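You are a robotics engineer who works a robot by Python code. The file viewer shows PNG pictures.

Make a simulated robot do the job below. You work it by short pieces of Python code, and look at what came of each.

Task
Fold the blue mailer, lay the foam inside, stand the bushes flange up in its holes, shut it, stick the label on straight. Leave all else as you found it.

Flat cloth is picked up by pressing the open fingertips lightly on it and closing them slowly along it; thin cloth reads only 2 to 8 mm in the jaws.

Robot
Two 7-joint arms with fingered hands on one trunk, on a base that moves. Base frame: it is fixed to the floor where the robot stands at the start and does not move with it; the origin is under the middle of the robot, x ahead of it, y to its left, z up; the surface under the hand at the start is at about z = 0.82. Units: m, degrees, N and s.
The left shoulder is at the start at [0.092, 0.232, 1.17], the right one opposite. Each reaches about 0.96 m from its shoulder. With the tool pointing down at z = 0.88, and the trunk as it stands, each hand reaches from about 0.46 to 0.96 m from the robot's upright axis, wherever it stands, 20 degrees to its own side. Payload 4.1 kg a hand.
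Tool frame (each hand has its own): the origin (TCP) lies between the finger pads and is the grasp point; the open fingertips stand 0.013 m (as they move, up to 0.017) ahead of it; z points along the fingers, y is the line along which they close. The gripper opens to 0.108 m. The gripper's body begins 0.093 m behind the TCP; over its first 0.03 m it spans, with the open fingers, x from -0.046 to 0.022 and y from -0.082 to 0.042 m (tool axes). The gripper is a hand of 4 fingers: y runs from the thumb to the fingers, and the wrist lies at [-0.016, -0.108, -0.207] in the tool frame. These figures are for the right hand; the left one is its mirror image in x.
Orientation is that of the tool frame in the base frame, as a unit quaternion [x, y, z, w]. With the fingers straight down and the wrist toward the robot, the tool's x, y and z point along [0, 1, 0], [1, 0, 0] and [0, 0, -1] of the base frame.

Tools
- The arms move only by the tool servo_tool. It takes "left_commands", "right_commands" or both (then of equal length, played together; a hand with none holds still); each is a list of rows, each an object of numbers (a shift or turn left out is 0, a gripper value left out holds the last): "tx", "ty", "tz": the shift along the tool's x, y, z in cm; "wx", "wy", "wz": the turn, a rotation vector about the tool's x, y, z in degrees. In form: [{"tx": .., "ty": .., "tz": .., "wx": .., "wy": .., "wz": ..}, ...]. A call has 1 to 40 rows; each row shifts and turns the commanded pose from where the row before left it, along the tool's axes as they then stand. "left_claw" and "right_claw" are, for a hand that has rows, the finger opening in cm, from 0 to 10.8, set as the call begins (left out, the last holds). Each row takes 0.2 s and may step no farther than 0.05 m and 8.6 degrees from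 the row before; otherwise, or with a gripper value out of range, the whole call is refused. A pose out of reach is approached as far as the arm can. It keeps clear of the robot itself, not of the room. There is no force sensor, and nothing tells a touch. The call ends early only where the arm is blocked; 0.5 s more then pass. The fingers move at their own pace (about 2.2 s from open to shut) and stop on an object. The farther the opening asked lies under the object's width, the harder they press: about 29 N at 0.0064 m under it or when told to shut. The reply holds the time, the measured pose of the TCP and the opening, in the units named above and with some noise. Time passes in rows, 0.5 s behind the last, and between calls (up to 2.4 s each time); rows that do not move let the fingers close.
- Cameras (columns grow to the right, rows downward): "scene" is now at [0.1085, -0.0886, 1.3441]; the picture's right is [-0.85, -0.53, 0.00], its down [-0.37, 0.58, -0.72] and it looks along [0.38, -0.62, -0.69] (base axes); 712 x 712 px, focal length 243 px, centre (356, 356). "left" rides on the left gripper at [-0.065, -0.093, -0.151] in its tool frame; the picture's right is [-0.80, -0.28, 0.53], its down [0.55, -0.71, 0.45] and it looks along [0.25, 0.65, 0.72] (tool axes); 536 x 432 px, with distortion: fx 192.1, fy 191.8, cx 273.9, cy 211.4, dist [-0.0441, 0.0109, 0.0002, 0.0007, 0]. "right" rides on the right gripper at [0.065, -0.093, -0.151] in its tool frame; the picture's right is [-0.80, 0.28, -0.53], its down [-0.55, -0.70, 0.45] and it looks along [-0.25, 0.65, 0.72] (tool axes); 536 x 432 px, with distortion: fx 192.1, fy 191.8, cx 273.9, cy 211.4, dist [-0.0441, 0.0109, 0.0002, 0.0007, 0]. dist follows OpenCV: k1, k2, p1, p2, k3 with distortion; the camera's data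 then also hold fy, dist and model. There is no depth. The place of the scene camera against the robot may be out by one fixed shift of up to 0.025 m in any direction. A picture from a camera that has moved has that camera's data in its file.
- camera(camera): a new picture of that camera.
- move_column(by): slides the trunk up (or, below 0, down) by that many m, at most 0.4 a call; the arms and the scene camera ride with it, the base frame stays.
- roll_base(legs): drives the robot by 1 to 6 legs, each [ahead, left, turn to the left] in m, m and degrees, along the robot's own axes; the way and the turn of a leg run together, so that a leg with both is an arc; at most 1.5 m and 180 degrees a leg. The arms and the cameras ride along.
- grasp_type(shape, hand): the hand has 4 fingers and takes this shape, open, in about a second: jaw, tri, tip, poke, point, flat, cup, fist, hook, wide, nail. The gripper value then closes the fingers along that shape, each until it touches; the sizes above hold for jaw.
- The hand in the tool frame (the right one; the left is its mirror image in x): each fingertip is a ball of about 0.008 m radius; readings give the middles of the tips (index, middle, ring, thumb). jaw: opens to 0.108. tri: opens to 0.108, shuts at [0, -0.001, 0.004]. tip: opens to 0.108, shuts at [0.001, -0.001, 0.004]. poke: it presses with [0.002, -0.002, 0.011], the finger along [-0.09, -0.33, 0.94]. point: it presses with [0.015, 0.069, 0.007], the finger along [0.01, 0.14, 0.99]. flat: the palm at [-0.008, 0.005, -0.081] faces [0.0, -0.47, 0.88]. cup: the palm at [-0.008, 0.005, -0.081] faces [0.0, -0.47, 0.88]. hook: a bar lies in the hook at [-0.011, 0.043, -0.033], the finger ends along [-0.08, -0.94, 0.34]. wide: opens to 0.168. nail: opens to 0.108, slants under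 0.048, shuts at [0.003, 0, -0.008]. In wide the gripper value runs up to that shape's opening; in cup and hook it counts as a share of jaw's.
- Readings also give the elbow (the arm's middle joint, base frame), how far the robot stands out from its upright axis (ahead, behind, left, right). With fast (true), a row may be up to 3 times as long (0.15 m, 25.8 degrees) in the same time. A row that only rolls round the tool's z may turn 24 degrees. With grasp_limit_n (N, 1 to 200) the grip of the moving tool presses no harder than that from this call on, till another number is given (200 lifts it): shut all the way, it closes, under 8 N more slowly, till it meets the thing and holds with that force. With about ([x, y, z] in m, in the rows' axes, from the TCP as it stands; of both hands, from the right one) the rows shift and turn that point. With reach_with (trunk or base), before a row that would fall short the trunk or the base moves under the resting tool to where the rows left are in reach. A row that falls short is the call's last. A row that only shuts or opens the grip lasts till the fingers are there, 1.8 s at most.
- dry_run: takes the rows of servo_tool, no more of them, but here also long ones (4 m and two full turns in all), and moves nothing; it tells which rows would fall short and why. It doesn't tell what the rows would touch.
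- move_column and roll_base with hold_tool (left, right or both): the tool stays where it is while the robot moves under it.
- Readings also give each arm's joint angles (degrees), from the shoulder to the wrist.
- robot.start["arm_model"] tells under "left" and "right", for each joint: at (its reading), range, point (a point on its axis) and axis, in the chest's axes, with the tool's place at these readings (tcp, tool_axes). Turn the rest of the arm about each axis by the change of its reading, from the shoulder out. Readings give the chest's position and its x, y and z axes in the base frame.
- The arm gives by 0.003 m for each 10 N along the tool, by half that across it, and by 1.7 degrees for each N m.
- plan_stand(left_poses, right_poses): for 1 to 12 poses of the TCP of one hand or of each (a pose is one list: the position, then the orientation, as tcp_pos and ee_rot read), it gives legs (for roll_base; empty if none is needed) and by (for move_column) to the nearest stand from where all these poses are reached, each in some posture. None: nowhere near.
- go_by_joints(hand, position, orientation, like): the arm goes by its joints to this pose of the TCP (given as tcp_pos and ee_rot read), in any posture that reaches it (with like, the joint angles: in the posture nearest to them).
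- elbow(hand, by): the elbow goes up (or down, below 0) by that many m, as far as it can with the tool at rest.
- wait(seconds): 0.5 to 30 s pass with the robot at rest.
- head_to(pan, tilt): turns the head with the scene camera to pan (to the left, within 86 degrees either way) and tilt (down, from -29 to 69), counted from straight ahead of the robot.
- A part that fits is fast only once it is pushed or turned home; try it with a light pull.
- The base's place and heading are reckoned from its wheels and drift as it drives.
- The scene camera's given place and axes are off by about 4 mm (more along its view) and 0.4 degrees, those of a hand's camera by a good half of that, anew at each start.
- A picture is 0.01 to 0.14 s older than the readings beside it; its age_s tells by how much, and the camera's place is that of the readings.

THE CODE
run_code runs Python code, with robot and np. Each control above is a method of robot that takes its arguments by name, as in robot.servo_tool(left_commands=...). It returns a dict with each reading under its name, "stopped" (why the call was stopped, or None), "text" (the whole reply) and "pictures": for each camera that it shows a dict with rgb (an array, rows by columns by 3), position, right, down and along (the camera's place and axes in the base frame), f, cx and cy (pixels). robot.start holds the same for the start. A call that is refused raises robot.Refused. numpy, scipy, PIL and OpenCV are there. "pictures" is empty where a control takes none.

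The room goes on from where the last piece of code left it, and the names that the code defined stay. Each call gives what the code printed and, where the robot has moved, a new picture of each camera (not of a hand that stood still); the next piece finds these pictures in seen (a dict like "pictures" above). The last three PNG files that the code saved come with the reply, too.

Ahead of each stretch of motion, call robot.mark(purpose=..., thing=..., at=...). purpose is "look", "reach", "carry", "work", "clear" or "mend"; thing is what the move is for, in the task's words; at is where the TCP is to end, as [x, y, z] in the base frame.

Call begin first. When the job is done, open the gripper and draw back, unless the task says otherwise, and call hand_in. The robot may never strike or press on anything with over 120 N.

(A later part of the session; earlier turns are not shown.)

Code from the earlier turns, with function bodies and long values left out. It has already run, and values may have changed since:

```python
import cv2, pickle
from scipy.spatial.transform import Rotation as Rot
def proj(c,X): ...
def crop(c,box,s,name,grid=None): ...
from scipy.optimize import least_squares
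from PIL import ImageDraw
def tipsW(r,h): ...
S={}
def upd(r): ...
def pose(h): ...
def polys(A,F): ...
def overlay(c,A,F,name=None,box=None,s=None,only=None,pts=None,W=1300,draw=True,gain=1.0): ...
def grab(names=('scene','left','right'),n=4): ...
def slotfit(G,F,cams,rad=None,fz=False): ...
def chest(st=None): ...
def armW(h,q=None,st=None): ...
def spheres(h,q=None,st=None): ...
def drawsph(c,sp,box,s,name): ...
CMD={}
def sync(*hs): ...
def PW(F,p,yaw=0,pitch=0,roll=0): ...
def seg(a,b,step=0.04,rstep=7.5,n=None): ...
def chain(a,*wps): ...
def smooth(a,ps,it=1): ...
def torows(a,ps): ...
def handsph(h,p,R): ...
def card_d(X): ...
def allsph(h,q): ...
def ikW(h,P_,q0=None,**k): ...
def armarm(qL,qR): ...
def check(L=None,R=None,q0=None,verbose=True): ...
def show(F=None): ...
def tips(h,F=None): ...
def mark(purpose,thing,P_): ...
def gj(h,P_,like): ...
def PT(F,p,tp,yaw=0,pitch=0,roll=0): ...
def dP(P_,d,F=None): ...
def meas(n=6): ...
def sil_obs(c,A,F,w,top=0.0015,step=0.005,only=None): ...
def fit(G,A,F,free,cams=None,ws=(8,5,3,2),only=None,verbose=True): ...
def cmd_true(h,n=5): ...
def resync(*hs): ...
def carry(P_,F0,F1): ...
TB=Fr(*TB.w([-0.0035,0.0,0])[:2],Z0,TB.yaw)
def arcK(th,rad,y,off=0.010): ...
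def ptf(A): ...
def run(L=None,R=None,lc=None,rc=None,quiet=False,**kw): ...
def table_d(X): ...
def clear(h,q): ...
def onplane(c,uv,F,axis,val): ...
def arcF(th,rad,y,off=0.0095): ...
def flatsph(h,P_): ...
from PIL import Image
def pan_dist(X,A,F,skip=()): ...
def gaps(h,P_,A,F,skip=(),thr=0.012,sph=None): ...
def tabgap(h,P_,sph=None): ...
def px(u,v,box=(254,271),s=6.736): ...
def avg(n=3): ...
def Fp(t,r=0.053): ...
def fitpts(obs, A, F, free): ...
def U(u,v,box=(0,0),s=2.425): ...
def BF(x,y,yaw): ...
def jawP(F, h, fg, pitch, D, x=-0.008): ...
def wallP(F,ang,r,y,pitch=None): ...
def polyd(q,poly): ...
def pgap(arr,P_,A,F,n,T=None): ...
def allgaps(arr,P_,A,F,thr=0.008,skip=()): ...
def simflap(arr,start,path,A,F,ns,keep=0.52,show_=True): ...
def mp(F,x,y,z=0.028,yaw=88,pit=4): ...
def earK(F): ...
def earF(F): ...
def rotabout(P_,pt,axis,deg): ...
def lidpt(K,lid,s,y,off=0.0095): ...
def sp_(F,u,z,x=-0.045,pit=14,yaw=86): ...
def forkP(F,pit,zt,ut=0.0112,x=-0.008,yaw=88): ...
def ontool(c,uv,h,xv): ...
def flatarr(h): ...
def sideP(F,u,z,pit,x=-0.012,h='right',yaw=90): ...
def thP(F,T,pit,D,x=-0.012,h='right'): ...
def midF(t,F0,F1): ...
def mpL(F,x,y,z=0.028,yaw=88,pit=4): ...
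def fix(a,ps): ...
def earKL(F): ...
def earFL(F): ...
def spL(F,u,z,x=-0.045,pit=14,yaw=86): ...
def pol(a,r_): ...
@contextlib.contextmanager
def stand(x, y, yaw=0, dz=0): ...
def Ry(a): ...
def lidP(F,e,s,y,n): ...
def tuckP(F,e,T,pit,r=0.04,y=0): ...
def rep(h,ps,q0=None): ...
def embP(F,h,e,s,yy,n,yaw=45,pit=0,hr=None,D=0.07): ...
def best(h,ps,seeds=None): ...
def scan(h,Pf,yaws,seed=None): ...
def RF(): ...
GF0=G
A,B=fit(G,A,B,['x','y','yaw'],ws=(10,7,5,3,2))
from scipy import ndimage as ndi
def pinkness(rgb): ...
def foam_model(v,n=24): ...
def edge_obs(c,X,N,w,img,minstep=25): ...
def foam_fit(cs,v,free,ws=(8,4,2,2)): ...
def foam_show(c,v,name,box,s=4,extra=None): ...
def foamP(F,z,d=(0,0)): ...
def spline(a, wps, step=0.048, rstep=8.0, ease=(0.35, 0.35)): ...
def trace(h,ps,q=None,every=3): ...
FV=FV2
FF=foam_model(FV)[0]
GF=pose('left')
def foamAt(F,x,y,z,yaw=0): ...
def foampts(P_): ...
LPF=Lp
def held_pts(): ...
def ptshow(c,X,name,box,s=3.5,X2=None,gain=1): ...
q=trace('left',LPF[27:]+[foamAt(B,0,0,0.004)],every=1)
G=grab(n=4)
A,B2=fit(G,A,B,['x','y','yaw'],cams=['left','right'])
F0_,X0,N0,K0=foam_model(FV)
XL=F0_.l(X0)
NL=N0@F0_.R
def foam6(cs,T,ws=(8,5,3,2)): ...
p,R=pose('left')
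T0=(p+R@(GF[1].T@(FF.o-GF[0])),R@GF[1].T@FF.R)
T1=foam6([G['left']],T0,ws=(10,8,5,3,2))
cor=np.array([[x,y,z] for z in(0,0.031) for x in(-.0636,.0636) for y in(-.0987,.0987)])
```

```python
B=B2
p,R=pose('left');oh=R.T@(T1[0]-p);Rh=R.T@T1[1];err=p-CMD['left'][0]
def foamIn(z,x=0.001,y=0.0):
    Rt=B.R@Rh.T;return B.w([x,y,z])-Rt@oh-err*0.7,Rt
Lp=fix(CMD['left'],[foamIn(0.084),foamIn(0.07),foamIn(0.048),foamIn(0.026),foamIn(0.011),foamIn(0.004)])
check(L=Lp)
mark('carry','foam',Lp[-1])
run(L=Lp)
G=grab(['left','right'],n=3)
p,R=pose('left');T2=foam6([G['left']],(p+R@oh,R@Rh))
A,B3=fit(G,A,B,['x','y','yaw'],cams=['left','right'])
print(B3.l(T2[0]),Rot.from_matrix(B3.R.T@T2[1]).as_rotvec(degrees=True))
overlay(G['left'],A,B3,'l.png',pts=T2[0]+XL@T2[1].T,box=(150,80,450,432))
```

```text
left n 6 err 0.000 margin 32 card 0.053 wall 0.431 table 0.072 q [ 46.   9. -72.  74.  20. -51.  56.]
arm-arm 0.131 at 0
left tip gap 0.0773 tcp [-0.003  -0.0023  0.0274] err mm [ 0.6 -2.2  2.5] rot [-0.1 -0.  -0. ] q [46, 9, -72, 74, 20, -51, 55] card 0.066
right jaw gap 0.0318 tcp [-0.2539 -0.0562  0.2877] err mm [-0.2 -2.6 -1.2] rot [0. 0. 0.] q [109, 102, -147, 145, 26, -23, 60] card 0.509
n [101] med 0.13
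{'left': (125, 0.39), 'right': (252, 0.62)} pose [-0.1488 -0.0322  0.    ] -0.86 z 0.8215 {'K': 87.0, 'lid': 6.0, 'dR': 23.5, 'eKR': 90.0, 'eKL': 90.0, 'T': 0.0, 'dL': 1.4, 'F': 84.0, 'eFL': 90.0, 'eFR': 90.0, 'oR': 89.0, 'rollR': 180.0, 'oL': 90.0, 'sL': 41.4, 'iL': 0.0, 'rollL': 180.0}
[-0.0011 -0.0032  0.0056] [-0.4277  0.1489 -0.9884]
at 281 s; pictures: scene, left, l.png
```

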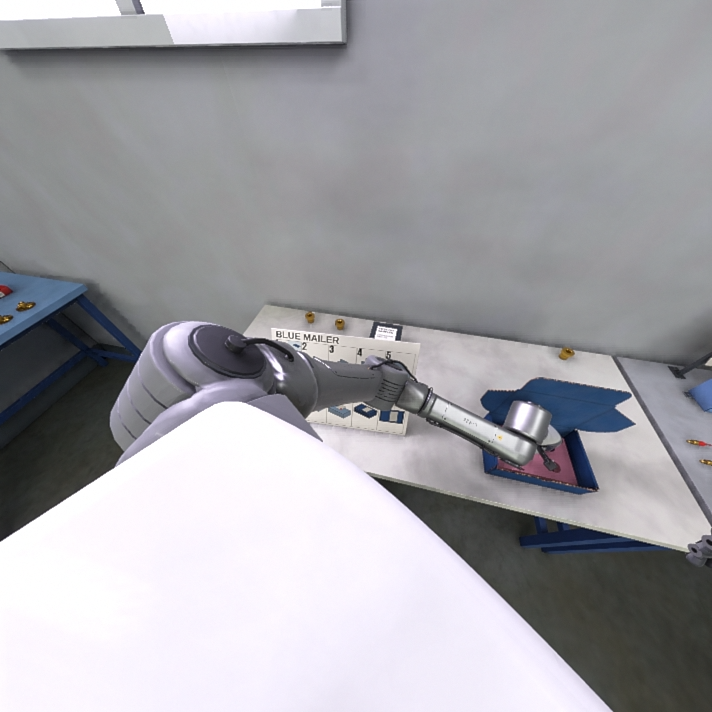

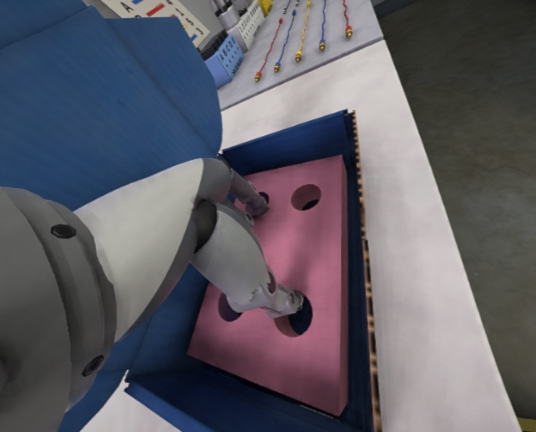

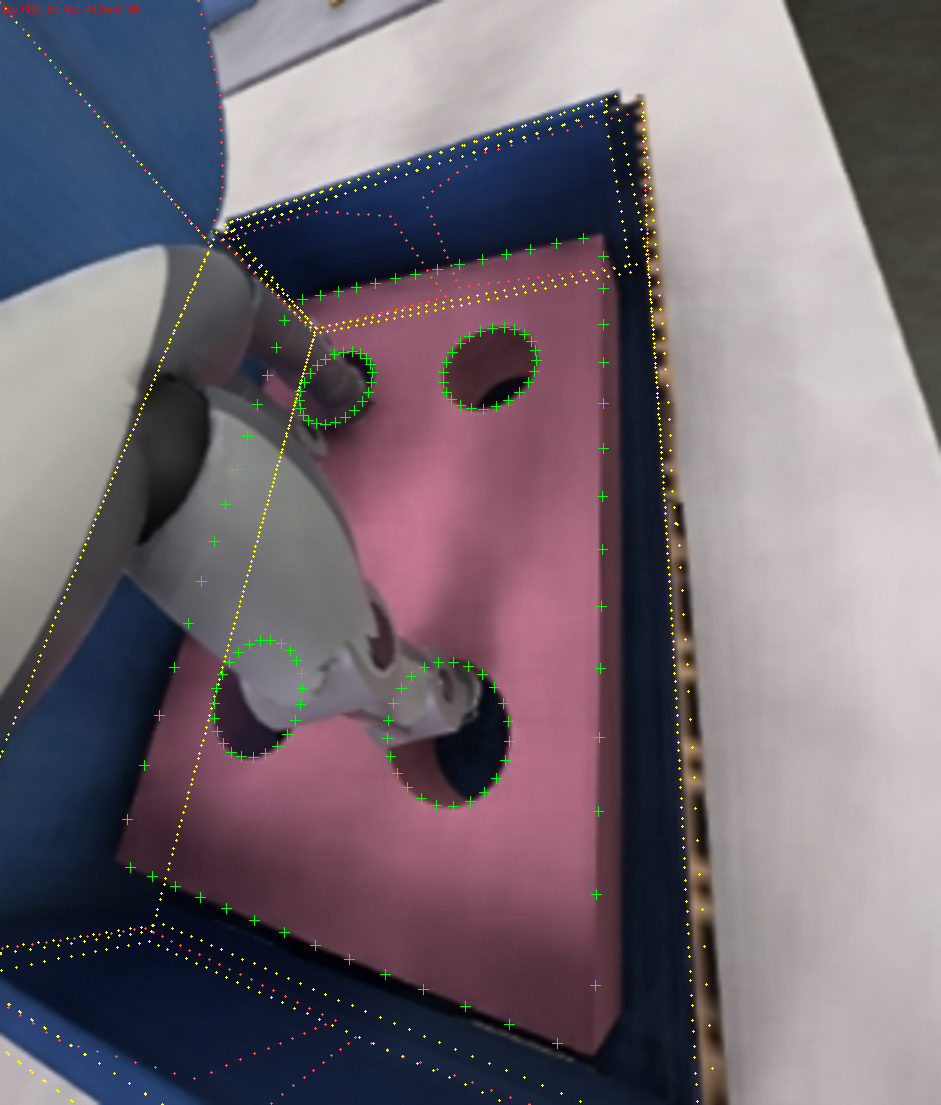

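```python
B=B3
P1=rotabout(dP(CMD['left'],[0.002,0.002,-0.002]),CMD['left'][0],[0,0,1],0.7)
mark('carry','foam',P1)
run(L=[P1],quiet=True)
mark('clear','foam',dP(P1,[-0.02,0,0.11]))
run(L=[P1],lc=9.8,quiet=True);print(S['left_finger_gap'],tips('left')[[0,3]])
Lp=[dP(P1,[0,0,z]) for z in(0.008,0.025,0.055)]+[dP(P1,[-0.008,0,0.09]),dP(P1,[-0.02,0,0.12])]
run(L=Lp)
G=grab(n=4)
A,B=fit(G,A,B,['x','y','yaw'],cams=['left','right'])
TF=foam6([G['left'],G['right']],(B.w([0.001,0,0.003]),B.R));print(B.l(TF[0]),Rot.from_matrix(B.R.T@TF[1]).as_rotvec(degrees=True))
TF=foam6([G['left']],TF);print(B.l(TF[0]),Rot.from_matrix(B.R.T@TF[1]).as_rotvec(degrees=True))
overlay(G['left'],A,B,'l.png',pts=TF[0]+XL@TF[1].T,box=(150,80,450,432))
```

```text
0.0978 [[ 0.0282 -0.0501  0.021 ]
 [-0.0213  0.0519  0.021 ]]
left tip gap 0.0981 tcp [-0.0206  0.0006  0.1453] err mm [-0.6 -0.9  2.4] rot [-0.2 -0.  -0.1] q [51, 13, -68, 93, 24, -68, 59] card 0.052
right jaw gap 0.0318 tcp [-0.2529 -0.0545  0.2876] err mm [-0.4 -2.8 -1.3] rot [0. 0. 0.] q [110, 102, -147, 145, 26, -23, 60] card 0.509
{'left': (213, 0.56), 'right': (279, 0.8)} pose [-0.1444 -0.0319  0.    ] -0.89 z 0.8215 {'K': 87.0, 'lid': 6.0, 'dR': 23.5, 'eKR': 90.0, 'eKL': 90.0, 'T': 0.0, 'dL': 1.4, 'F': 84.0, 'eFL': 90.0, 'eFR': 90.0, 'oR': 89.0, 'rollR': 180.0, 'oL': 90.0, 'sL': 41.4, 'iL': 0.0, 'rollL': 180.0}
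n [113, 149] med 0.24
[-0.0044  0.0003  0.0041] [-0.2473  0.5321 -0.3708]
n [112] med 0.13
[-0.0043  0.0004  0.0052] [ 0.2186  0.2132 -0.3415]
at 285 s; pictures: scene, left, l.png
```

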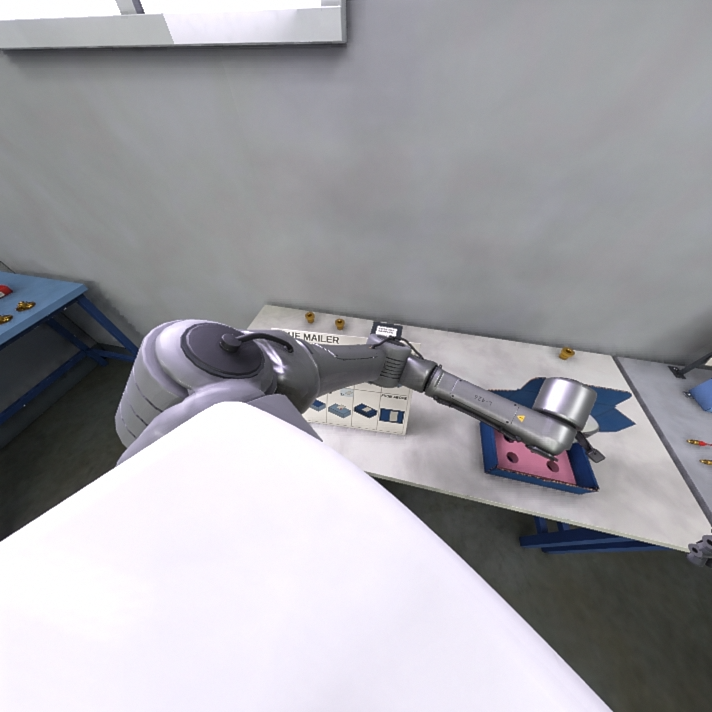

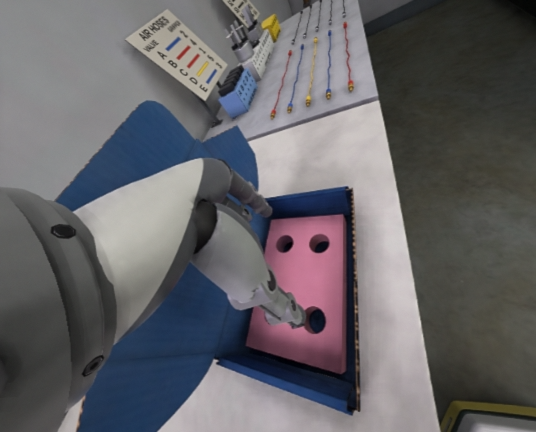

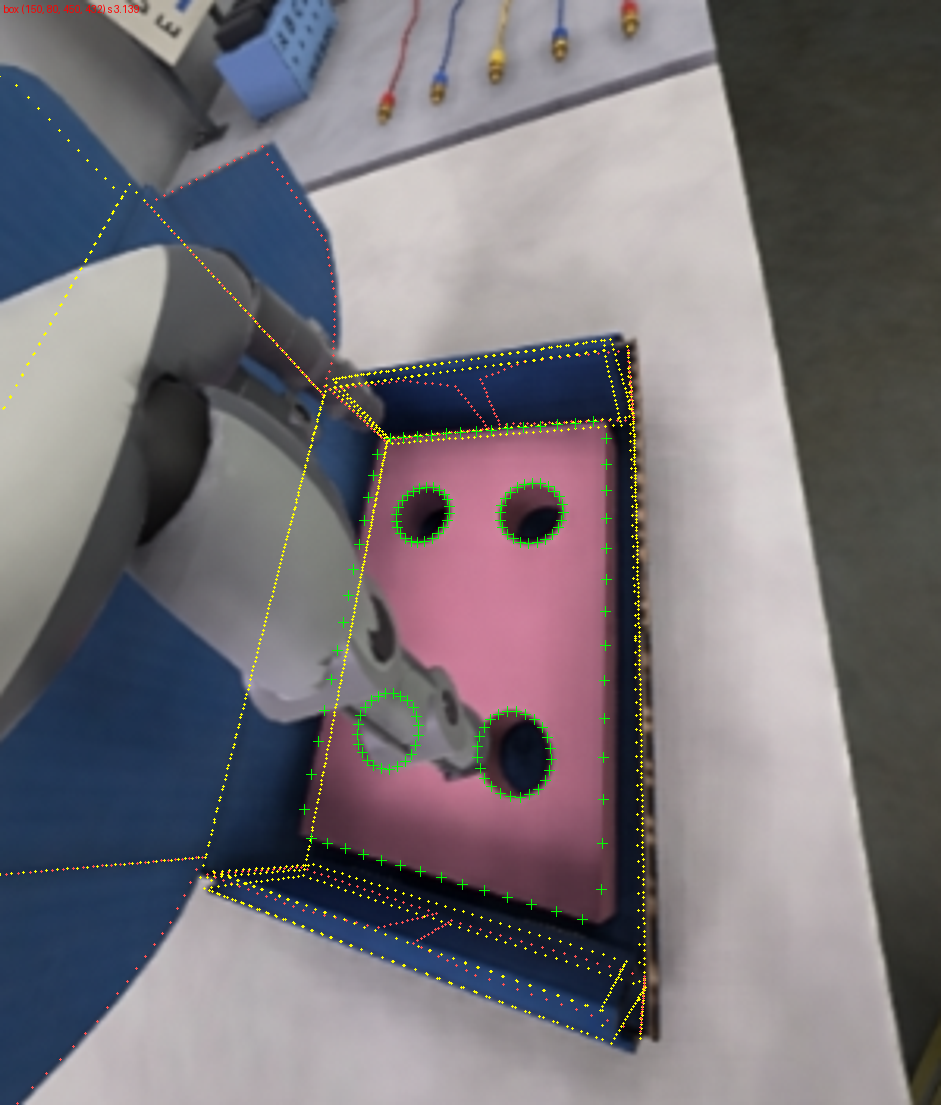

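```python
BA,BB,BC=np.array([0.266,0.640]),np.array([0.150,0.705]),np.array([0.278,0.780])
mark('reach','bush',TB.w([*BA,0.04]))
upd(robot.grasp_type(shape='tri',hand='left'));resync('left');print(np.array(S['left_fingertips']))
def bP(xy,z,yaw,F=TB,roll=10): return PT(F,[xy[0],xy[1],z],[0,0,0.003],yaw,0,roll)
for yw in(-30,-45,-60):
    Lp=spline(CMD['left'],[bP((-0.165,-0.02),0.25,-60),bP((-0.10,0.10),0.32,-62),bP((0.03,0.28),0.335,-60),bP((0.16,0.47),0.30,(yw-60)/2),bP(BA-[0.01,0.0],0.20,yw),bP(BA,0.11,yw)])
    print(yw,len(Lp));check(L=Lp+chain(Lp[-1],bP(BA,0.036,yw)))
trace('left',Lp)
```

```text
[[-0.0091  0.0608  0.0042]
 [ 0.011   0.0581  0.0053]
 [ 0.0276 -0.0076 -0.0601]
 [ 0.0069 -0.0597  0.0028]]
-30 24
left n 26 err 0.000 margin 13 card 0.019 wall 0.032 table 0.089 q [ 23.  69. -55.  73.  44. -24.  34.]
arm-arm 0.068 at 2
-45 24
left n 26 err 0.000 margin 13 card 0.047 wall 0.039 table 0.089 q [ 27.  71. -58.  71.  75. -18.  -4.]
arm-arm 0.068 at 2
-60 24
left n 26 err 0.000 margin 13 card 0.054 wall 0.048 table 0.089 q [ 27.  68. -46.  63. 104. -31. -51.]
arm-arm 0.068 at 2
0 [-0.17 -0.03  0.17] e 0.000 mg 36 [0.054 0.419 0.215] elbow [-0.13  0.41  0.33] [ 54.  13. -68.  94.  25. -73.  59.]
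3 [-0.16  0.    0.28] e 0.000 mg 23 [0.087 0.383 0.33 ] elbow [-0.09  0.39  0.4 ] [ 66.  17. -67. 106.  31. -92.  61.]
6 [-0.09  0.12  0.33] e 0.000 mg 20 [0.106 0.325 0.367] elbow [-0.03  0.51  0.44] [ 64.  37. -62. 124.  39. -91.  58.]
9 [-0.01  0.23  0.34] e 0.000 mg 13 [0.113 0.319 0.387] elbow [-0.03  0.65  0.48] [ 58.  59. -57. 131.  46. -80.  51.]
12 [0.08 0.34 0.33] e 0.000 mg 16 [0.103 0.238 0.383] elbow [-0.07  0.76  0.52] [ 49.  77. -51. 128.  54. -63.  38.]
15 [0.15 0.46 0.31] e 0.000 mg 26 [0.154 0.161 0.356] elbow [-0.11  0.83  0.56] [ 40.  90. -50. 118.  66. -44.  20.]
18 [0.22 0.58 0.26] e 0.000 mg 42 [0.166 0.096 0.314] elbow [-0.13  0.84  0.58] [ 35.  94. -52. 102.  88. -33. -10.]
21 [0.26 0.64 0.16] e 0.000 mg 61 [0.148 0.051 0.213] elbow [-0.11  0.82  0.51] [ 30.  83. -50.  80. 103. -32. -37.]
23 [0.27 0.64 0.11] e 0.000 mg 61 [0.118 0.048 0.163] elbow [-0.11  0.81  0.47] [ 29.  77. -49.  74. 103. -31. -41.]
at 285 s; pictures: scene, left
```

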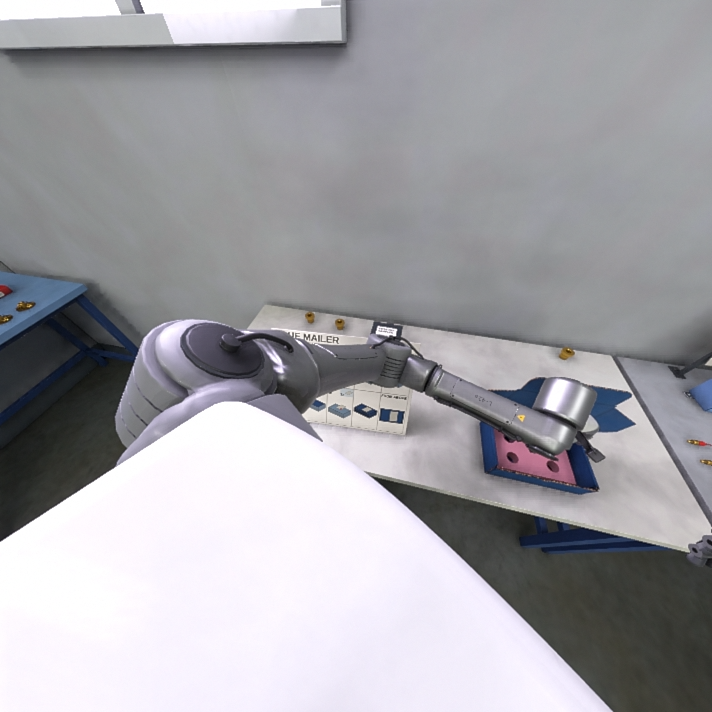

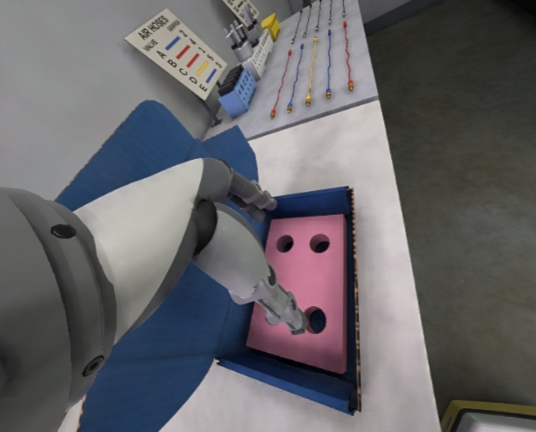

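```python
run(L=Lp[:20],lc=6.0,quiet=True);GD1=grab(['left'],n=5)
run(L=Lp[20:],quiet=True);show(TB);print(TB.l(S['left_elbow']),np.array(S['left_fingertips']))
G=grab(['left','scene'],n=6);GD2=G
crop(GD1['left'],(150,120,420,432),3.5,'l1.png',grid=20);crop(G['left'],(150,100,420,432),3.5,'l2.png',grid=20)
```

```text
left tri gap 0.0597 tcp [0.2642 0.6392 0.1099] err mm [-1.4 -0.5 -3.1] rot [-0.3 -0.3 -0. ] q [19, 70, -28, 74, 89, -40, -40] card 0.084
right jaw gap 0.0318 tcp [-0.4011 -0.0803  0.2893] err mm [ 1.  -0.2  0.4] rot [-0.  -0.2 -0. ] q [109, 102, -147, 144, 25, -23, 61] card 0.506
[-0.1292  0.8126  0.4197] [[-0.0088  0.0378  0.004 ]
 [ 0.0096  0.038   0.0038]
 [ 0.0276 -0.0076 -0.0601]
 [ 0.0035 -0.0383  0.0031]]
at 292 s; pictures: scene, left, l1.png, l2.png
```

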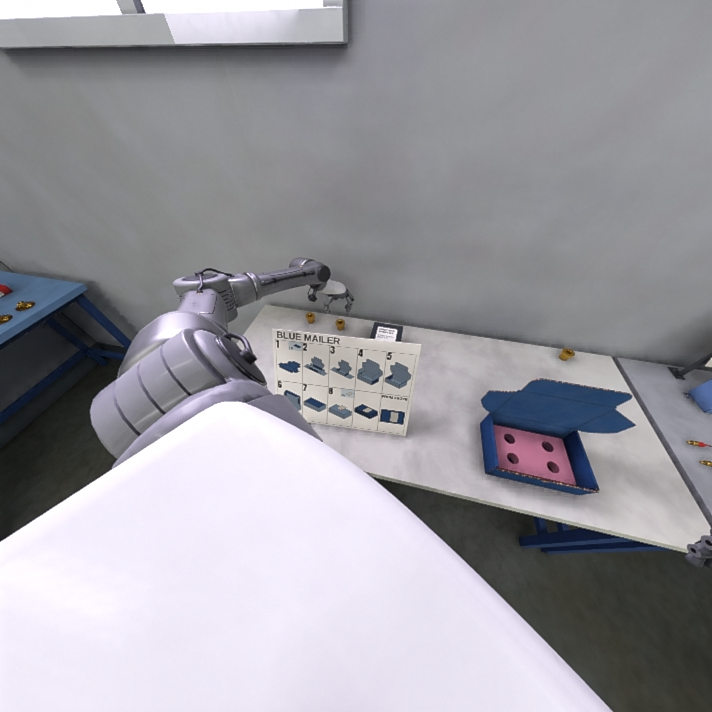

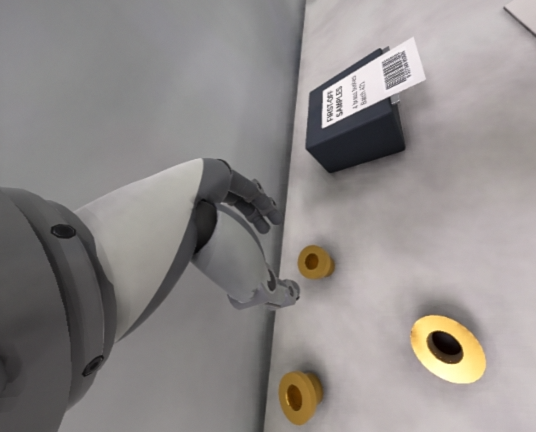

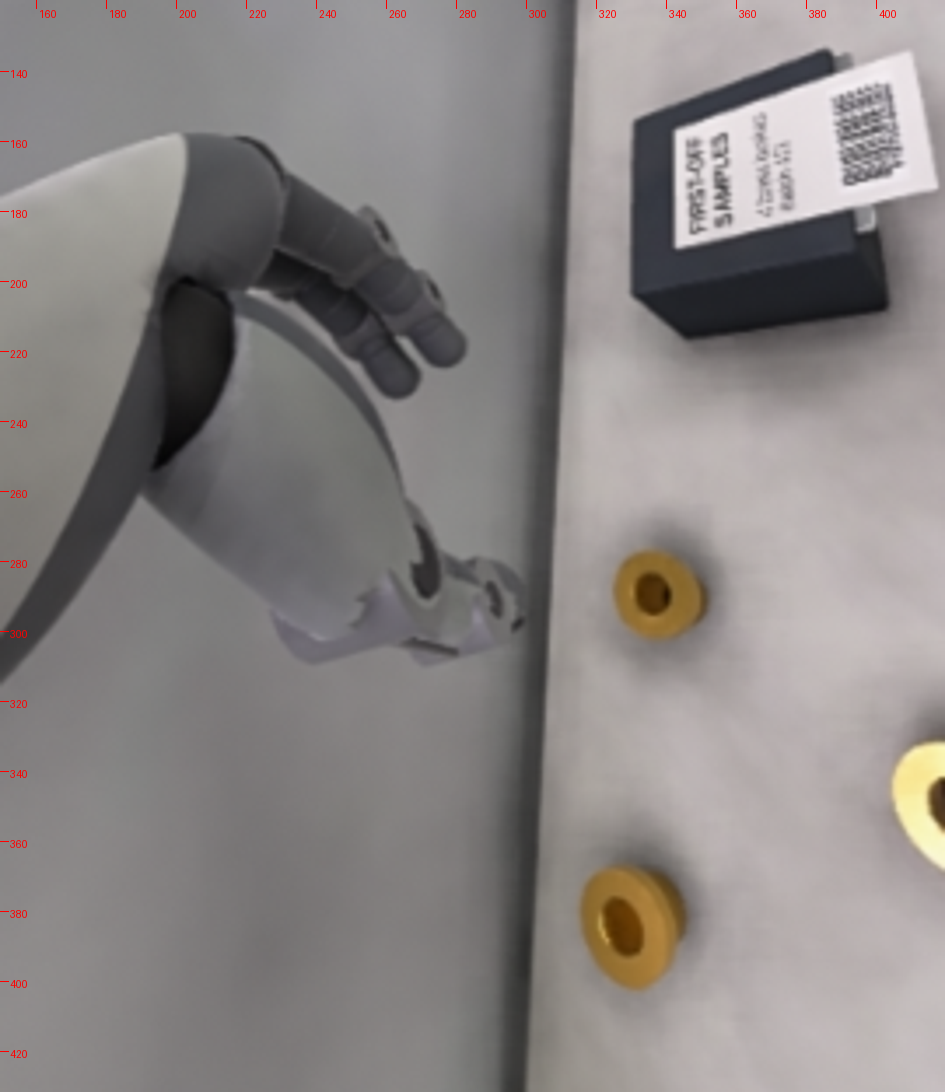

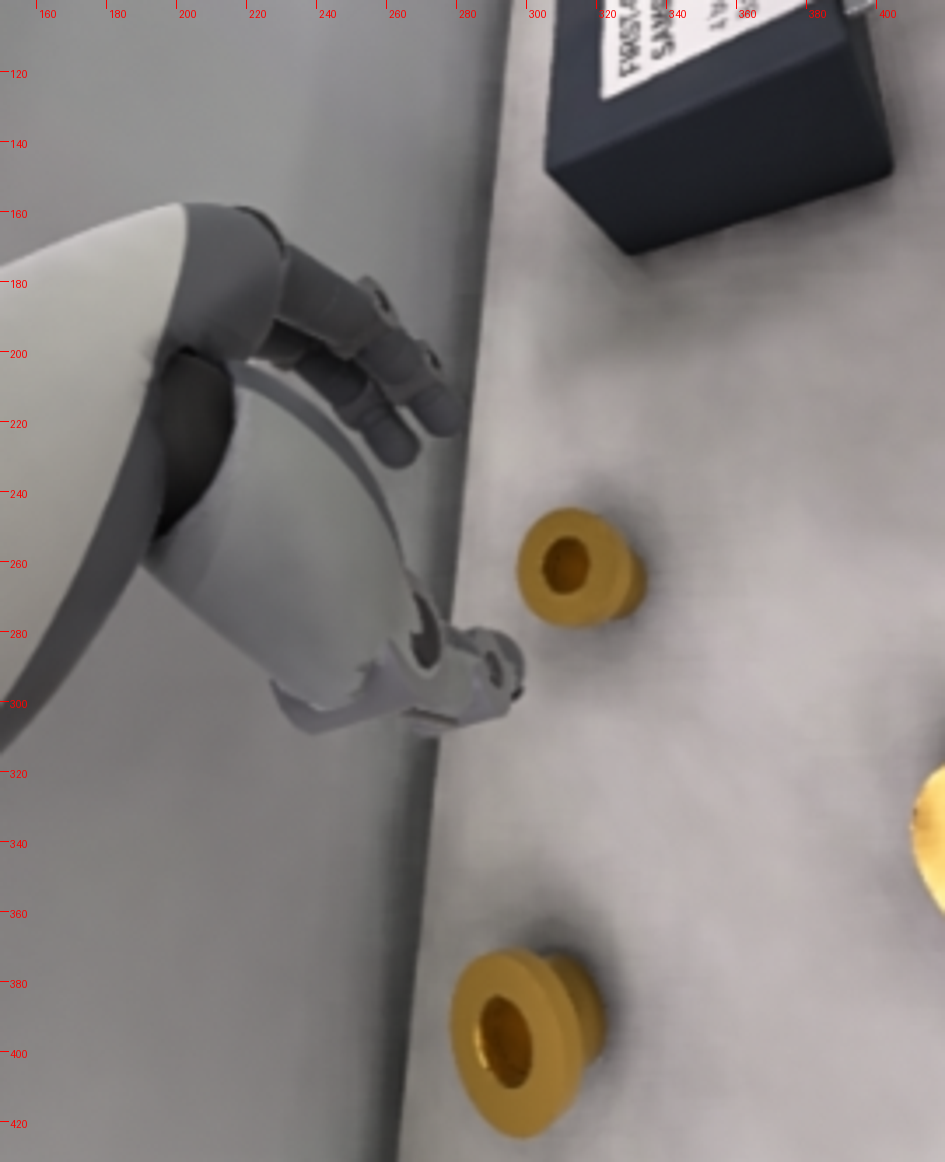

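```python
def circ(o,R,r,z,n=48):
    t=np.linspace(0,2*np.pi,n,endpoint=False);return o+np.c_[r*np.cos(t),r*np.sin(t),np.full(n,z)]@R.T
def sdpoly(poly,pts):
    a=poly;b=np.roll(poly,-1,0);e=b-a;L=np.linalg.norm(e,axis=1);e=e/L[:,None];nr=np.c_[e[:,1],-e[:,0]]
    if ((a.mean(0)-a[0])@nr[0])>0: nr=-nr
    return ((pts[:,None]-a[None])*nr[None]).sum(2).max(1)
from scipy.spatial import ConvexHull
def hull(uv): return uv[ConvexHull(uv).vertices]
def bush_sd(c,o,R,dm,pts):
    rf,H,tf,rb,ri=dm
    h1=hull(proj(c,np.vstack([circ(o,R,rf,H),circ(o,R,rf,H-tf)])));h2=hull(proj(c,np.vstack([circ(o,R,rb,0),circ(o,R,rb,H-tf)])))
    return np.minimum(sdpoly(h1,pts),sdpoly(h2,pts))
def gold_contours(c,X,rad=0.035,thr=None):
    f=c['rgb'].astype(np.float32);uv=proj(c,X)[0];rp=int(rad*c['f']/np.linalg.norm(X-c['position'])*1.8)+4
    x0,y0=max(0,int(uv[0])-rp),max(0,int(uv[1])-rp);sub=f[y0:int(uv[1])+rp,x0:int(uv[0])+rp]
    big=cv2.resize(sub,None,fx=4,fy=4,interpolation=cv2.INTER_CUBIC);g=np.minimum(big[...,0]-big[...,2],1.6*(big[...,1]-big[...,2]))
    thr=thr or 0.5*np.percentile(g[g>25],50)
    m=(g>thr).astype(np.uint8);cs,_=cv2.findContours(m,cv2.RETR_EXTERNAL,cv2.CHAIN_APPROX_NONE);cc=max(cs,key=cv2.contourArea)[:,0].astype(float)
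    cc=cc[(cc.min(1)>1)&(cc[:,0]<m.shape[1]-2)&(cc[:,1]<m.shape[0]-2)]
    return ((cc+0.5)/4-0.5+[x0,y0])[::4]
views=[(GD1['left'],(0,2)),(GD2['left'],(0,2)),(GF0['left'],(0,))]
xy0=np.array([BA,BB,BC]);obs=[(c,k,gold_contours(c,TB.w([*xy0[k],0.03]))) for c,ks in views for k in ks]
def rs(v):
    dm=[v[4],v[5],v[6],v[7],0.008];pos={0:v[0:2],2:v[2:4]}
    return np.concatenate([bush_sd(c,TB.w([*pos[k],0]),np.eye(3),dm,pts) for c,k,pts in obs])
s=least_squares(rs,[*BA,*BC,0.02,0.04,0.006,0.014],loss='cauchy',f_scale=0.7,x_scale=0.01);print(s.x.round(4),np.median(np.abs(s.fun)))
v=s.x;DM=[v[4],v[5],v[6],v[7],0.008];BA,BC=v[0:2],v[2:4]
def bushpts(o,R=np.eye(3),dm=None):
    rf,H,tf,rb,ri=dm or DM;return np.vstack([circ(o,R,rf,H,36),circ(o,R,rf,H-tf,36),circ(o,R,rb,0,30),circ(o,R,ri,H,20)])
ptshow(G['left'],np.vstack([bushpts(TB.w([*BA,0])),bushpts(TB.w([*BC,0]))]),'l.png',(260,230,350,432),5.5)
ptshow(GF0['left'],bushpts(TB.w([*BA,0])),'l2.png',(225,380,280,430),12)
check(L=chain(CMD['left'],(bP(BA,0.036,-60),0.02)))
```

```text
[0.2726 0.6376 0.2873 0.7798 0.0208 0.0347 0.0101 0.0139] 0.2722791736931805
left n 4 err 0.000 margin 58 card 0.033 wall 0.041 table 0.087 q [ 22.  61. -28.  60.  90. -39. -50.]
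arm-arm 0.779 at 3
at 292 s; pictures: l.png, l2.png
```

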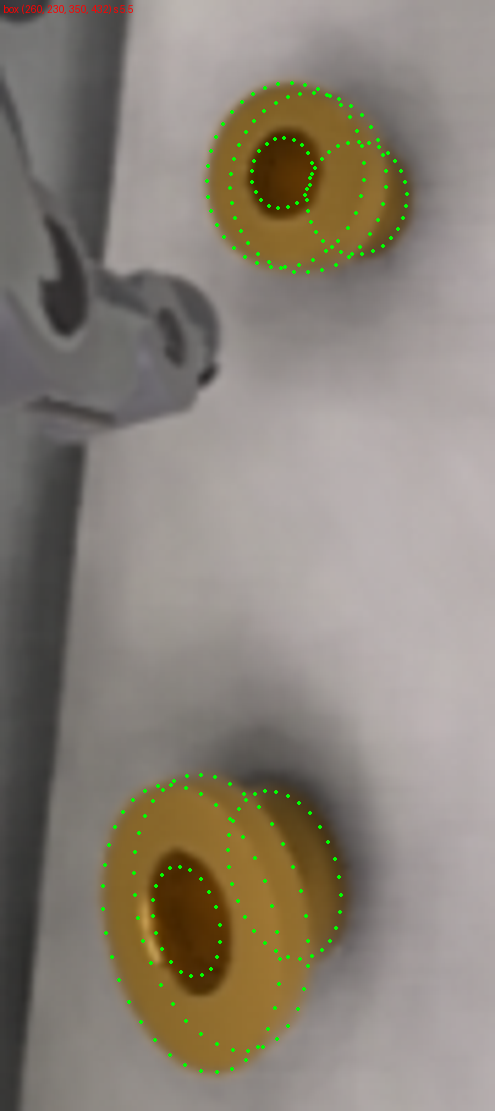

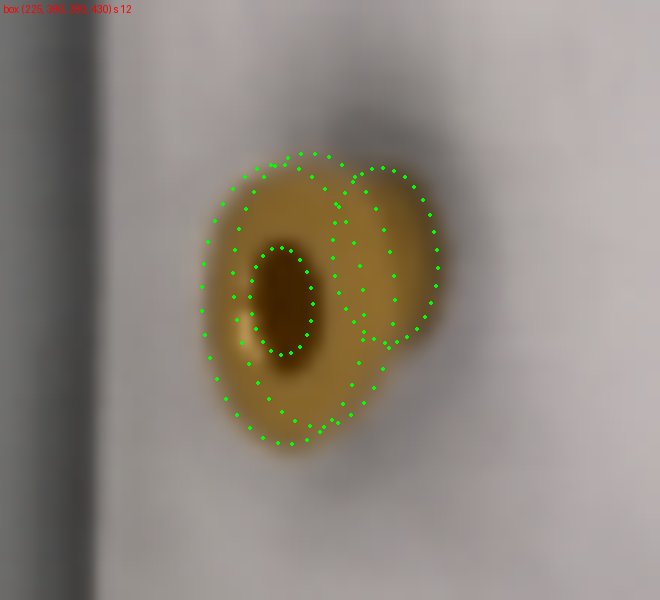

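```python
def bore_pts(c,o,R,dm,w=3):
    X=circ(o,R,dm[4],dm[1],32);N=(o+R[:,2]*dm[1]-X);N/=np.linalg.norm(N,axis=1)[:,None]
    ob=edge_obs(c,X,N,w,c['rgb'][...,1].astype(float),15);return np.array([a[1] for a in ob])
DM=[0.021,0.0347,0.008,0.014,0.0095]
v=np.array([*BA,*BC,*DM])
for it in range(2):
    pos={0:v[0:2],2:v[2:4]};bo=[(c,k,bore_pts(c,TB.w([*pos[k],0]),np.eye(3),v[4:])) for c,k,_ in obs]
    def rs(v):
        dm=v[4:];pos={0:v[0:2],2:v[2:4]}
        return np.concatenate([bush_sd(c,TB.w([*pos[k],0]),np.eye(3),dm,pts) for c,k,pts in obs]+[sdpoly(hull(proj(c,circ(TB.w([*pos[k],0]),np.eye(3),dm[4],dm[1]))),pts)*1.5 for c,k,pts in bo])
    s=least_squares(rs,v,loss='cauchy',f_scale=0.7,x_scale=0.01);v=s.x;print(v.round(4),np.median(np.abs(s.fun)))
DM=list(v[4:]);BA,BC=v[0:2],v[2:4]
c=GD2['left'];c1=GD1['left']
# bush B from its bore
def blobc(c,box):
    f=c['rgb'][box[1]:box[3],box[0]:box[2]].astype(float);m=ndi.binary_fill_holes(f[...,0]-f[...,2]>35);lab,n=ndi.label(m);m=lab==(np.argmax(ndi.sum(m,lab,range(1,n+1)))+1)
    cs,_=cv2.findContours(m.astype(np.uint8),cv2.RETR_EXTERNAL,cv2.CHAIN_APPROX_NONE);return cs[0][:,0]+np.array(box[:2])
for cc,box in((c,(400,305,500,395)),(c1,(395,320,470,390))):
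    pts=blobc(cc,box);s=least_squares(lambda p:bush_sd(cc,TB.w([*p,0]),np.eye(3),DM,pts.astype(float)),BB,x_scale=0.01);print(s.x,np.median(s.fun));
    if cc is c: BB=s.x
ptshow(c,np.vstack([bushpts(TB.w([*b,0])) for b in(BA,BB,BC)]),'l.png',(260,230,500,432),5.5)
ptshow(G['scene'],np.vstack([bushpts(TB.w([*b,0]))[::3] for b in(BA,BC)]),'s.png',(295,300,355,340),18)
```

```text
[0.2727 0.6375 0.2874 0.7798 0.0212 0.0337 0.008  0.014  0.0099] 0.38805973782867365
[0.2726 0.6376 0.2874 0.7797 0.0212 0.0338 0.0081 0.0139 0.0099] 0.376114921195971
[0.1539 0.7037] 0.3013215564591242
[0.1556 0.7009] -0.32165400506997566
at 292 s; pictures: l.png, s.png
```

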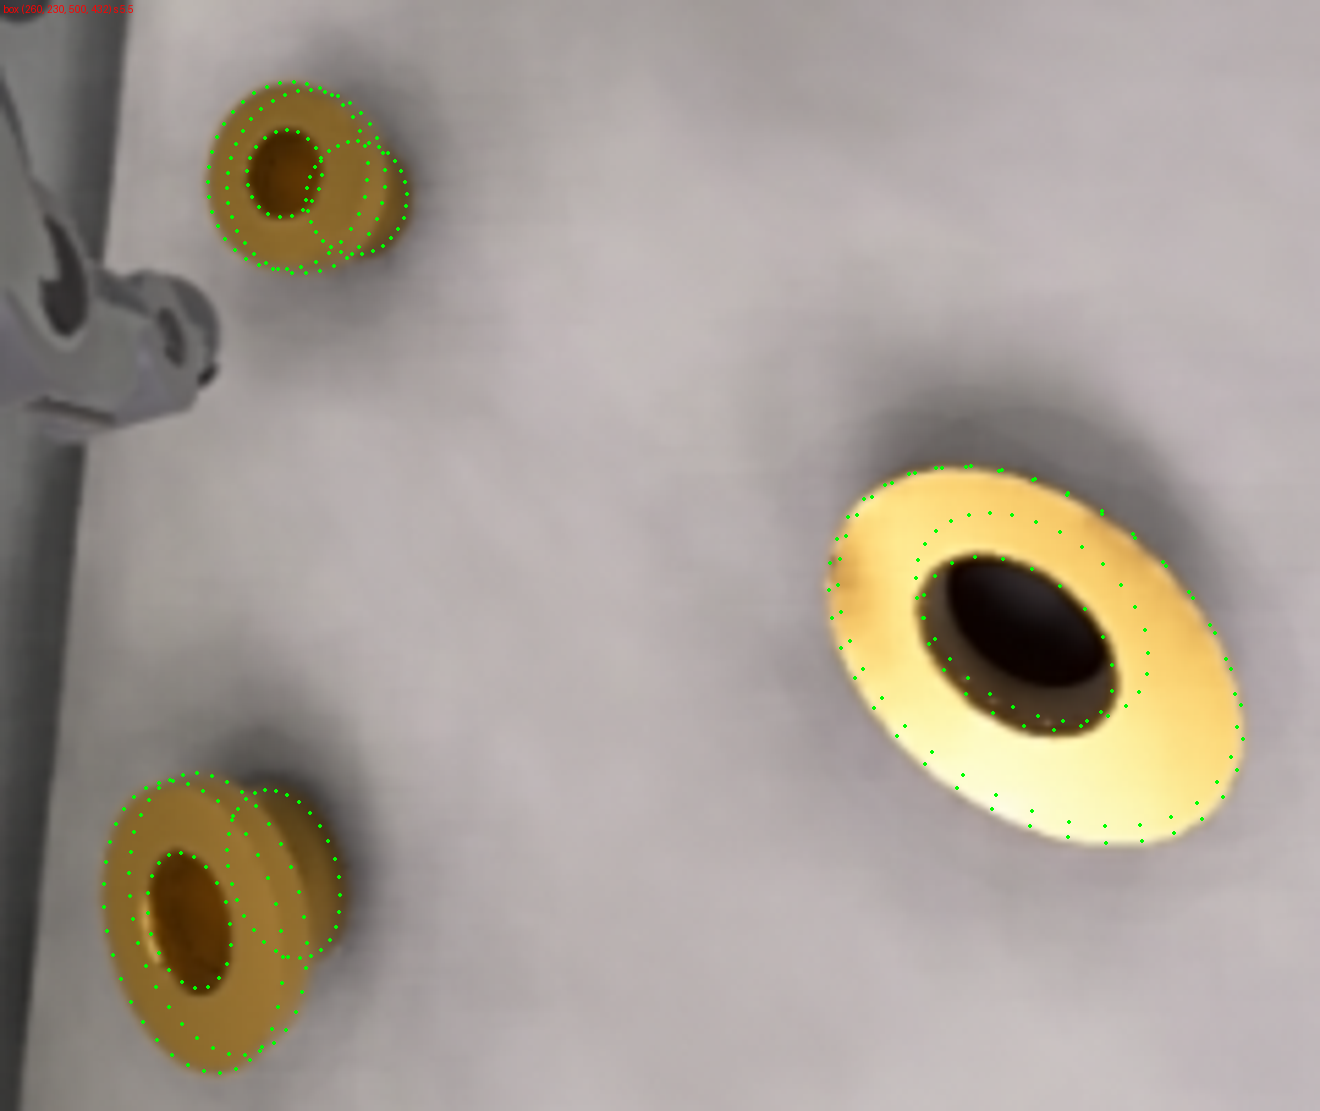

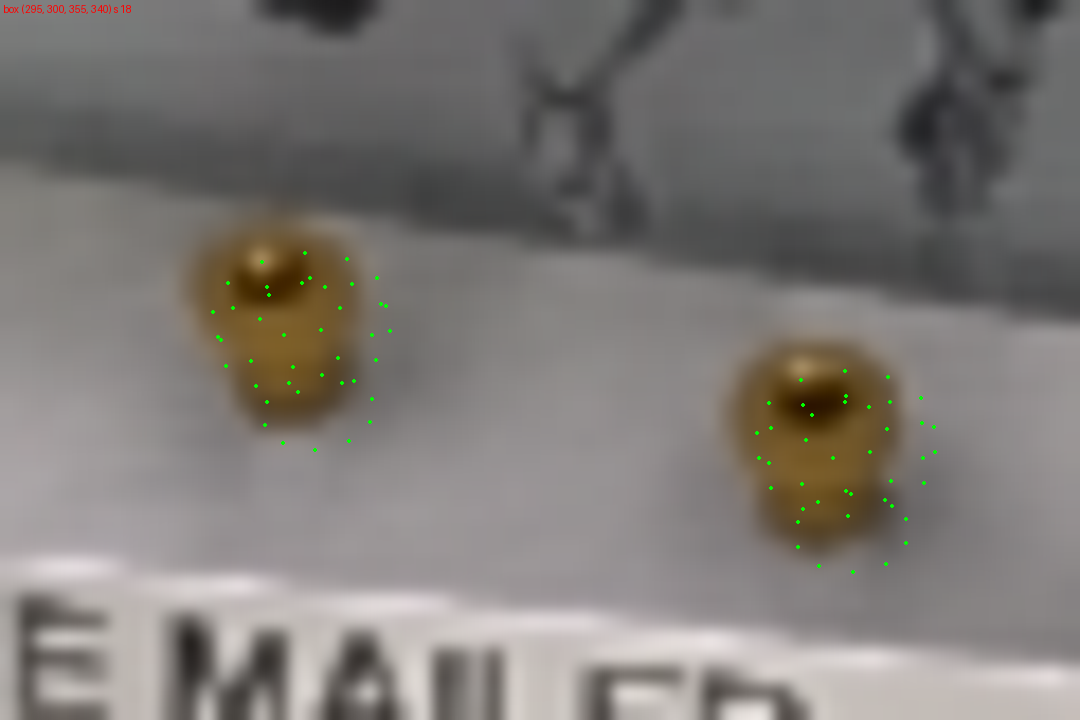

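```python
mark('reach','bush',TB.w([*BA,0.03]))
r=upd(robot.elbow(hand='left',by=0.06));resync('left');show(TB);print(TB.l(S['left_elbow']))
def bP(xy,z,yaw,F=TB,roll=10): return PT(F,[xy[0],xy[1],z],[0.001,0.0005,0.0037],yaw,0,roll)
def comp(P_,h='left',k=1.0): return P_[0]-k*(pose(h)[0]-CMD[h][0]),P_[1]
Lp=spline(CMD['left'],[comp(bP(BA,0.075,-60)),comp(bP(BA,0.05,-60))],step=0.03)
check(L=Lp+[comp(bP(BA,0.029,-60))])
run(L=Lp,quiet=True);show(TB)
def bush_fit(c,o,R=np.eye(3),free=(0,1,2),hand=True):
    o=np.array(o,float)
    for it,w in enumerate((5,3)):
        pts=gold_contours(c,o+R[:,2]*0.03);sd=bush_sd(c,o,R,DM,pts)
        pts=pts[sd>-(6 if it==0 else 2)];bp_=bore_pts(c,o,R,DM,w)
        def mk(d):
            e=np.zeros(5);e[list(free)]=d;Rn=Rot.from_rotvec([e[3],e[4],0]).as_matrix()@R;t=o+R[:,2]*DM[1]+e[:3];return t-Rn[:,2]*DM[1],Rn
        def rs(d):
            oo,RR=mk(d);return np.r_[bush_sd(c,oo,RR,DM,pts),sdpoly(hull(proj(c,circ(oo,RR,DM[4],DM[1]))),bp_)*1.5 if len(bp_) else []]
        s=least_squares(rs,np.zeros(len(free)),loss='cauchy',f_scale=0.7,x_scale=0.01);o,R=mk(s.x)
    print('bush fit',len(pts),len(bp_),np.median(np.abs(s.fun)).round(2));return o,R
G=grab(['left'],n=4);o,_=bush_fit(G['left'],TB.w([*BA,0]));print(TB.l(o),tips('left',TB))
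ptshow(G['left'],bushpts(o),'l.png',(230,180,350,320),6,X2=tipsW(S,'left'))
```

```text
left tri gap 0.0597 tcp [0.2643 0.6392 0.1102] err mm [ 0.3 -1.2  1. ] rot [0. 0. 0.] q [31, 78, -54, 74, 106, -28, -42] card 0.121
right jaw gap 0.0318 tcp [-0.4011 -0.0808  0.2893] err mm [ 1.  -0.7  0.4] rot [-0.  -0.2 -0. ] q [110, 102, -148, 144, 26, -23, 60] card 0.507
[-0.1028  0.8084  0.4769]
left n 5 err 0.000 margin 58 card 0.062 wall 0.043 table 0.080 q [ 29.  66. -47.  60. 105. -31. -53.]
arm-arm 0.786 at 4
left tri gap 0.0597 tcp [0.2688 0.6386 0.0525] err mm [-1.9  0.2  0. ] rot [ 0.2 -0.1 -0.1] q [30, 70, -52, 64, 108, -29, -51] card 0.086
right jaw gap 0.0318 tcp [-0.4015 -0.0804  0.2893] err mm [ 0.6 -0.3  0.4] rot [-0.  -0.2 -0. ] q [109, 102, -147, 144, 26, -23, 60] card 0.506
bush fit 122 32 0.33
[0.2717 0.6366 0.0004] [[0.2809 0.6019 0.0469]
 [0.2966 0.6108 0.0503]
 [0.2797 0.6535 0.1165]
 [0.253  0.6737 0.0502]]
at 294 s; pictures: scene, left, l.png
```

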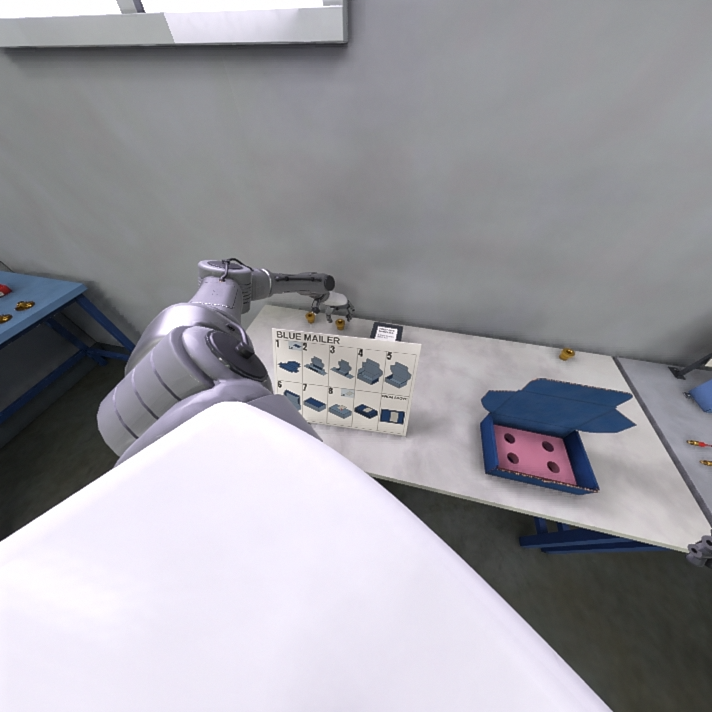

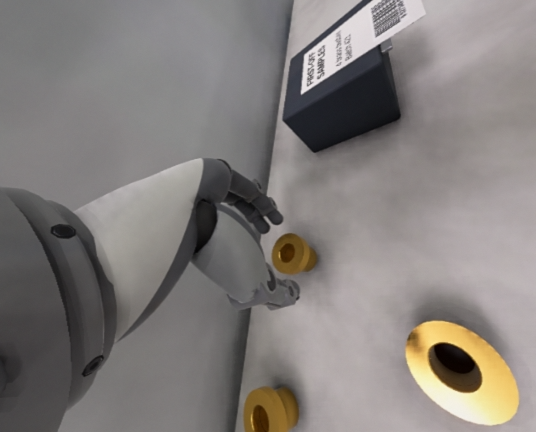

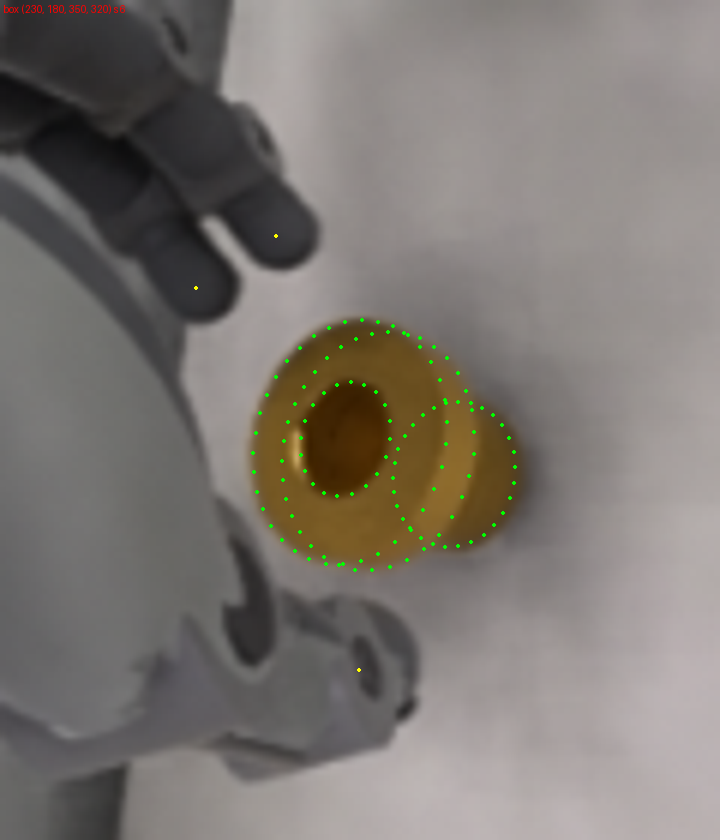

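```python
BA=TB.l(o)[:2]
Pg=comp(bP(BA,0.0302,-60));Pm=dP(Pg,[0,0,0.008],TB)
mark('reach','bush',Pg)
run(L=[Pm,Pg],quiet=True)
run(L=[Pg],lc=0,grasp_limit_n=18,quiet=True);print(S['left_finger_gap'],tips('left',TB))
def hole(sx,sy): return TF[0]+TF[1]@np.array([sx*0.0288,sy*0.0515,0.031])
def carry_path(h0,yaw0,hx,yaw1=-75):
    x0,y0=h0;t=TB.l(hx)
    return [bP((x0,y0),0.09,yaw0),bP((x0-0.015,y0-0.01),0.21,yaw0),bP((0.14,0.46),0.32,-60),bP((0.03,0.28),0.345,-60),bP((-0.09,0.10),0.34,-64),bP((t[0]-0.04,t[1]+0.01),0.26,(yaw1-64)/2),bP((t[0]-0.012,t[1]),0.15,yaw1),bP(t[:2],0.095,yaw1)]
HOLE=hole(1,-1)
LPB=spline(CMD['left'],carry_path(BA,-60,HOLE));print(len(LPB));check(L=LPB+[bP(TB.l(HOLE)[:2],0.042,-75)])
mark('carry','bush',HOLE)
run(L=LPB[:3],quiet=True);show(TB)
G=grab(['left'],n=4);p,R=pose('left');oH,RH=bush_fit(G['left'],o+p-Pg[0],free=(0,1,2,3,4));print(TB.l(oH),RH[:,2]@TB.R,R.T@(oH+RH[:,2]*0.03-p))
ptshow(G['left'],bushpts(oH,RH),'l.png',(230,180,350,320),6,X2=tipsW(S,'left'))
```

```text
0.0355 [[0.2774 0.6144 0.0265]
 [0.2921 0.6222 0.031 ]
 [0.282  0.6528 0.0992]
 [0.2612 0.6627 0.0308]]
28
left n 29 err 0.000 margin 13 card 0.086 wall 0.043 table 0.096 q [ 62.   4. -89.  60.  29. -45.  51.]
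arm-arm 0.046 at 23
left tri gap 0.0324 tcp [0.2675 0.6353 0.1345] err mm [ 0.2  0.6 -0.1] rot [ 0.2 -0.  -0.1] q [32, 80, -54, 77, 104, -29, -38] card 0.140
right jaw gap 0.0318 tcp [-0.4021 -0.0811  0.2896] err mm [ 0.  -1.   0.7] rot [-0.  -0.2  0.1] q [109, 102, -147, 144, 25, -23, 61] card 0.508
bush fit 90 32 0.23
[0.2634 0.6369 0.1039] [ 0.0487 -0.027   0.9984] [-0.002  -0.002   0.0003]
at 298 s; pictures: scene, left, l.png
```

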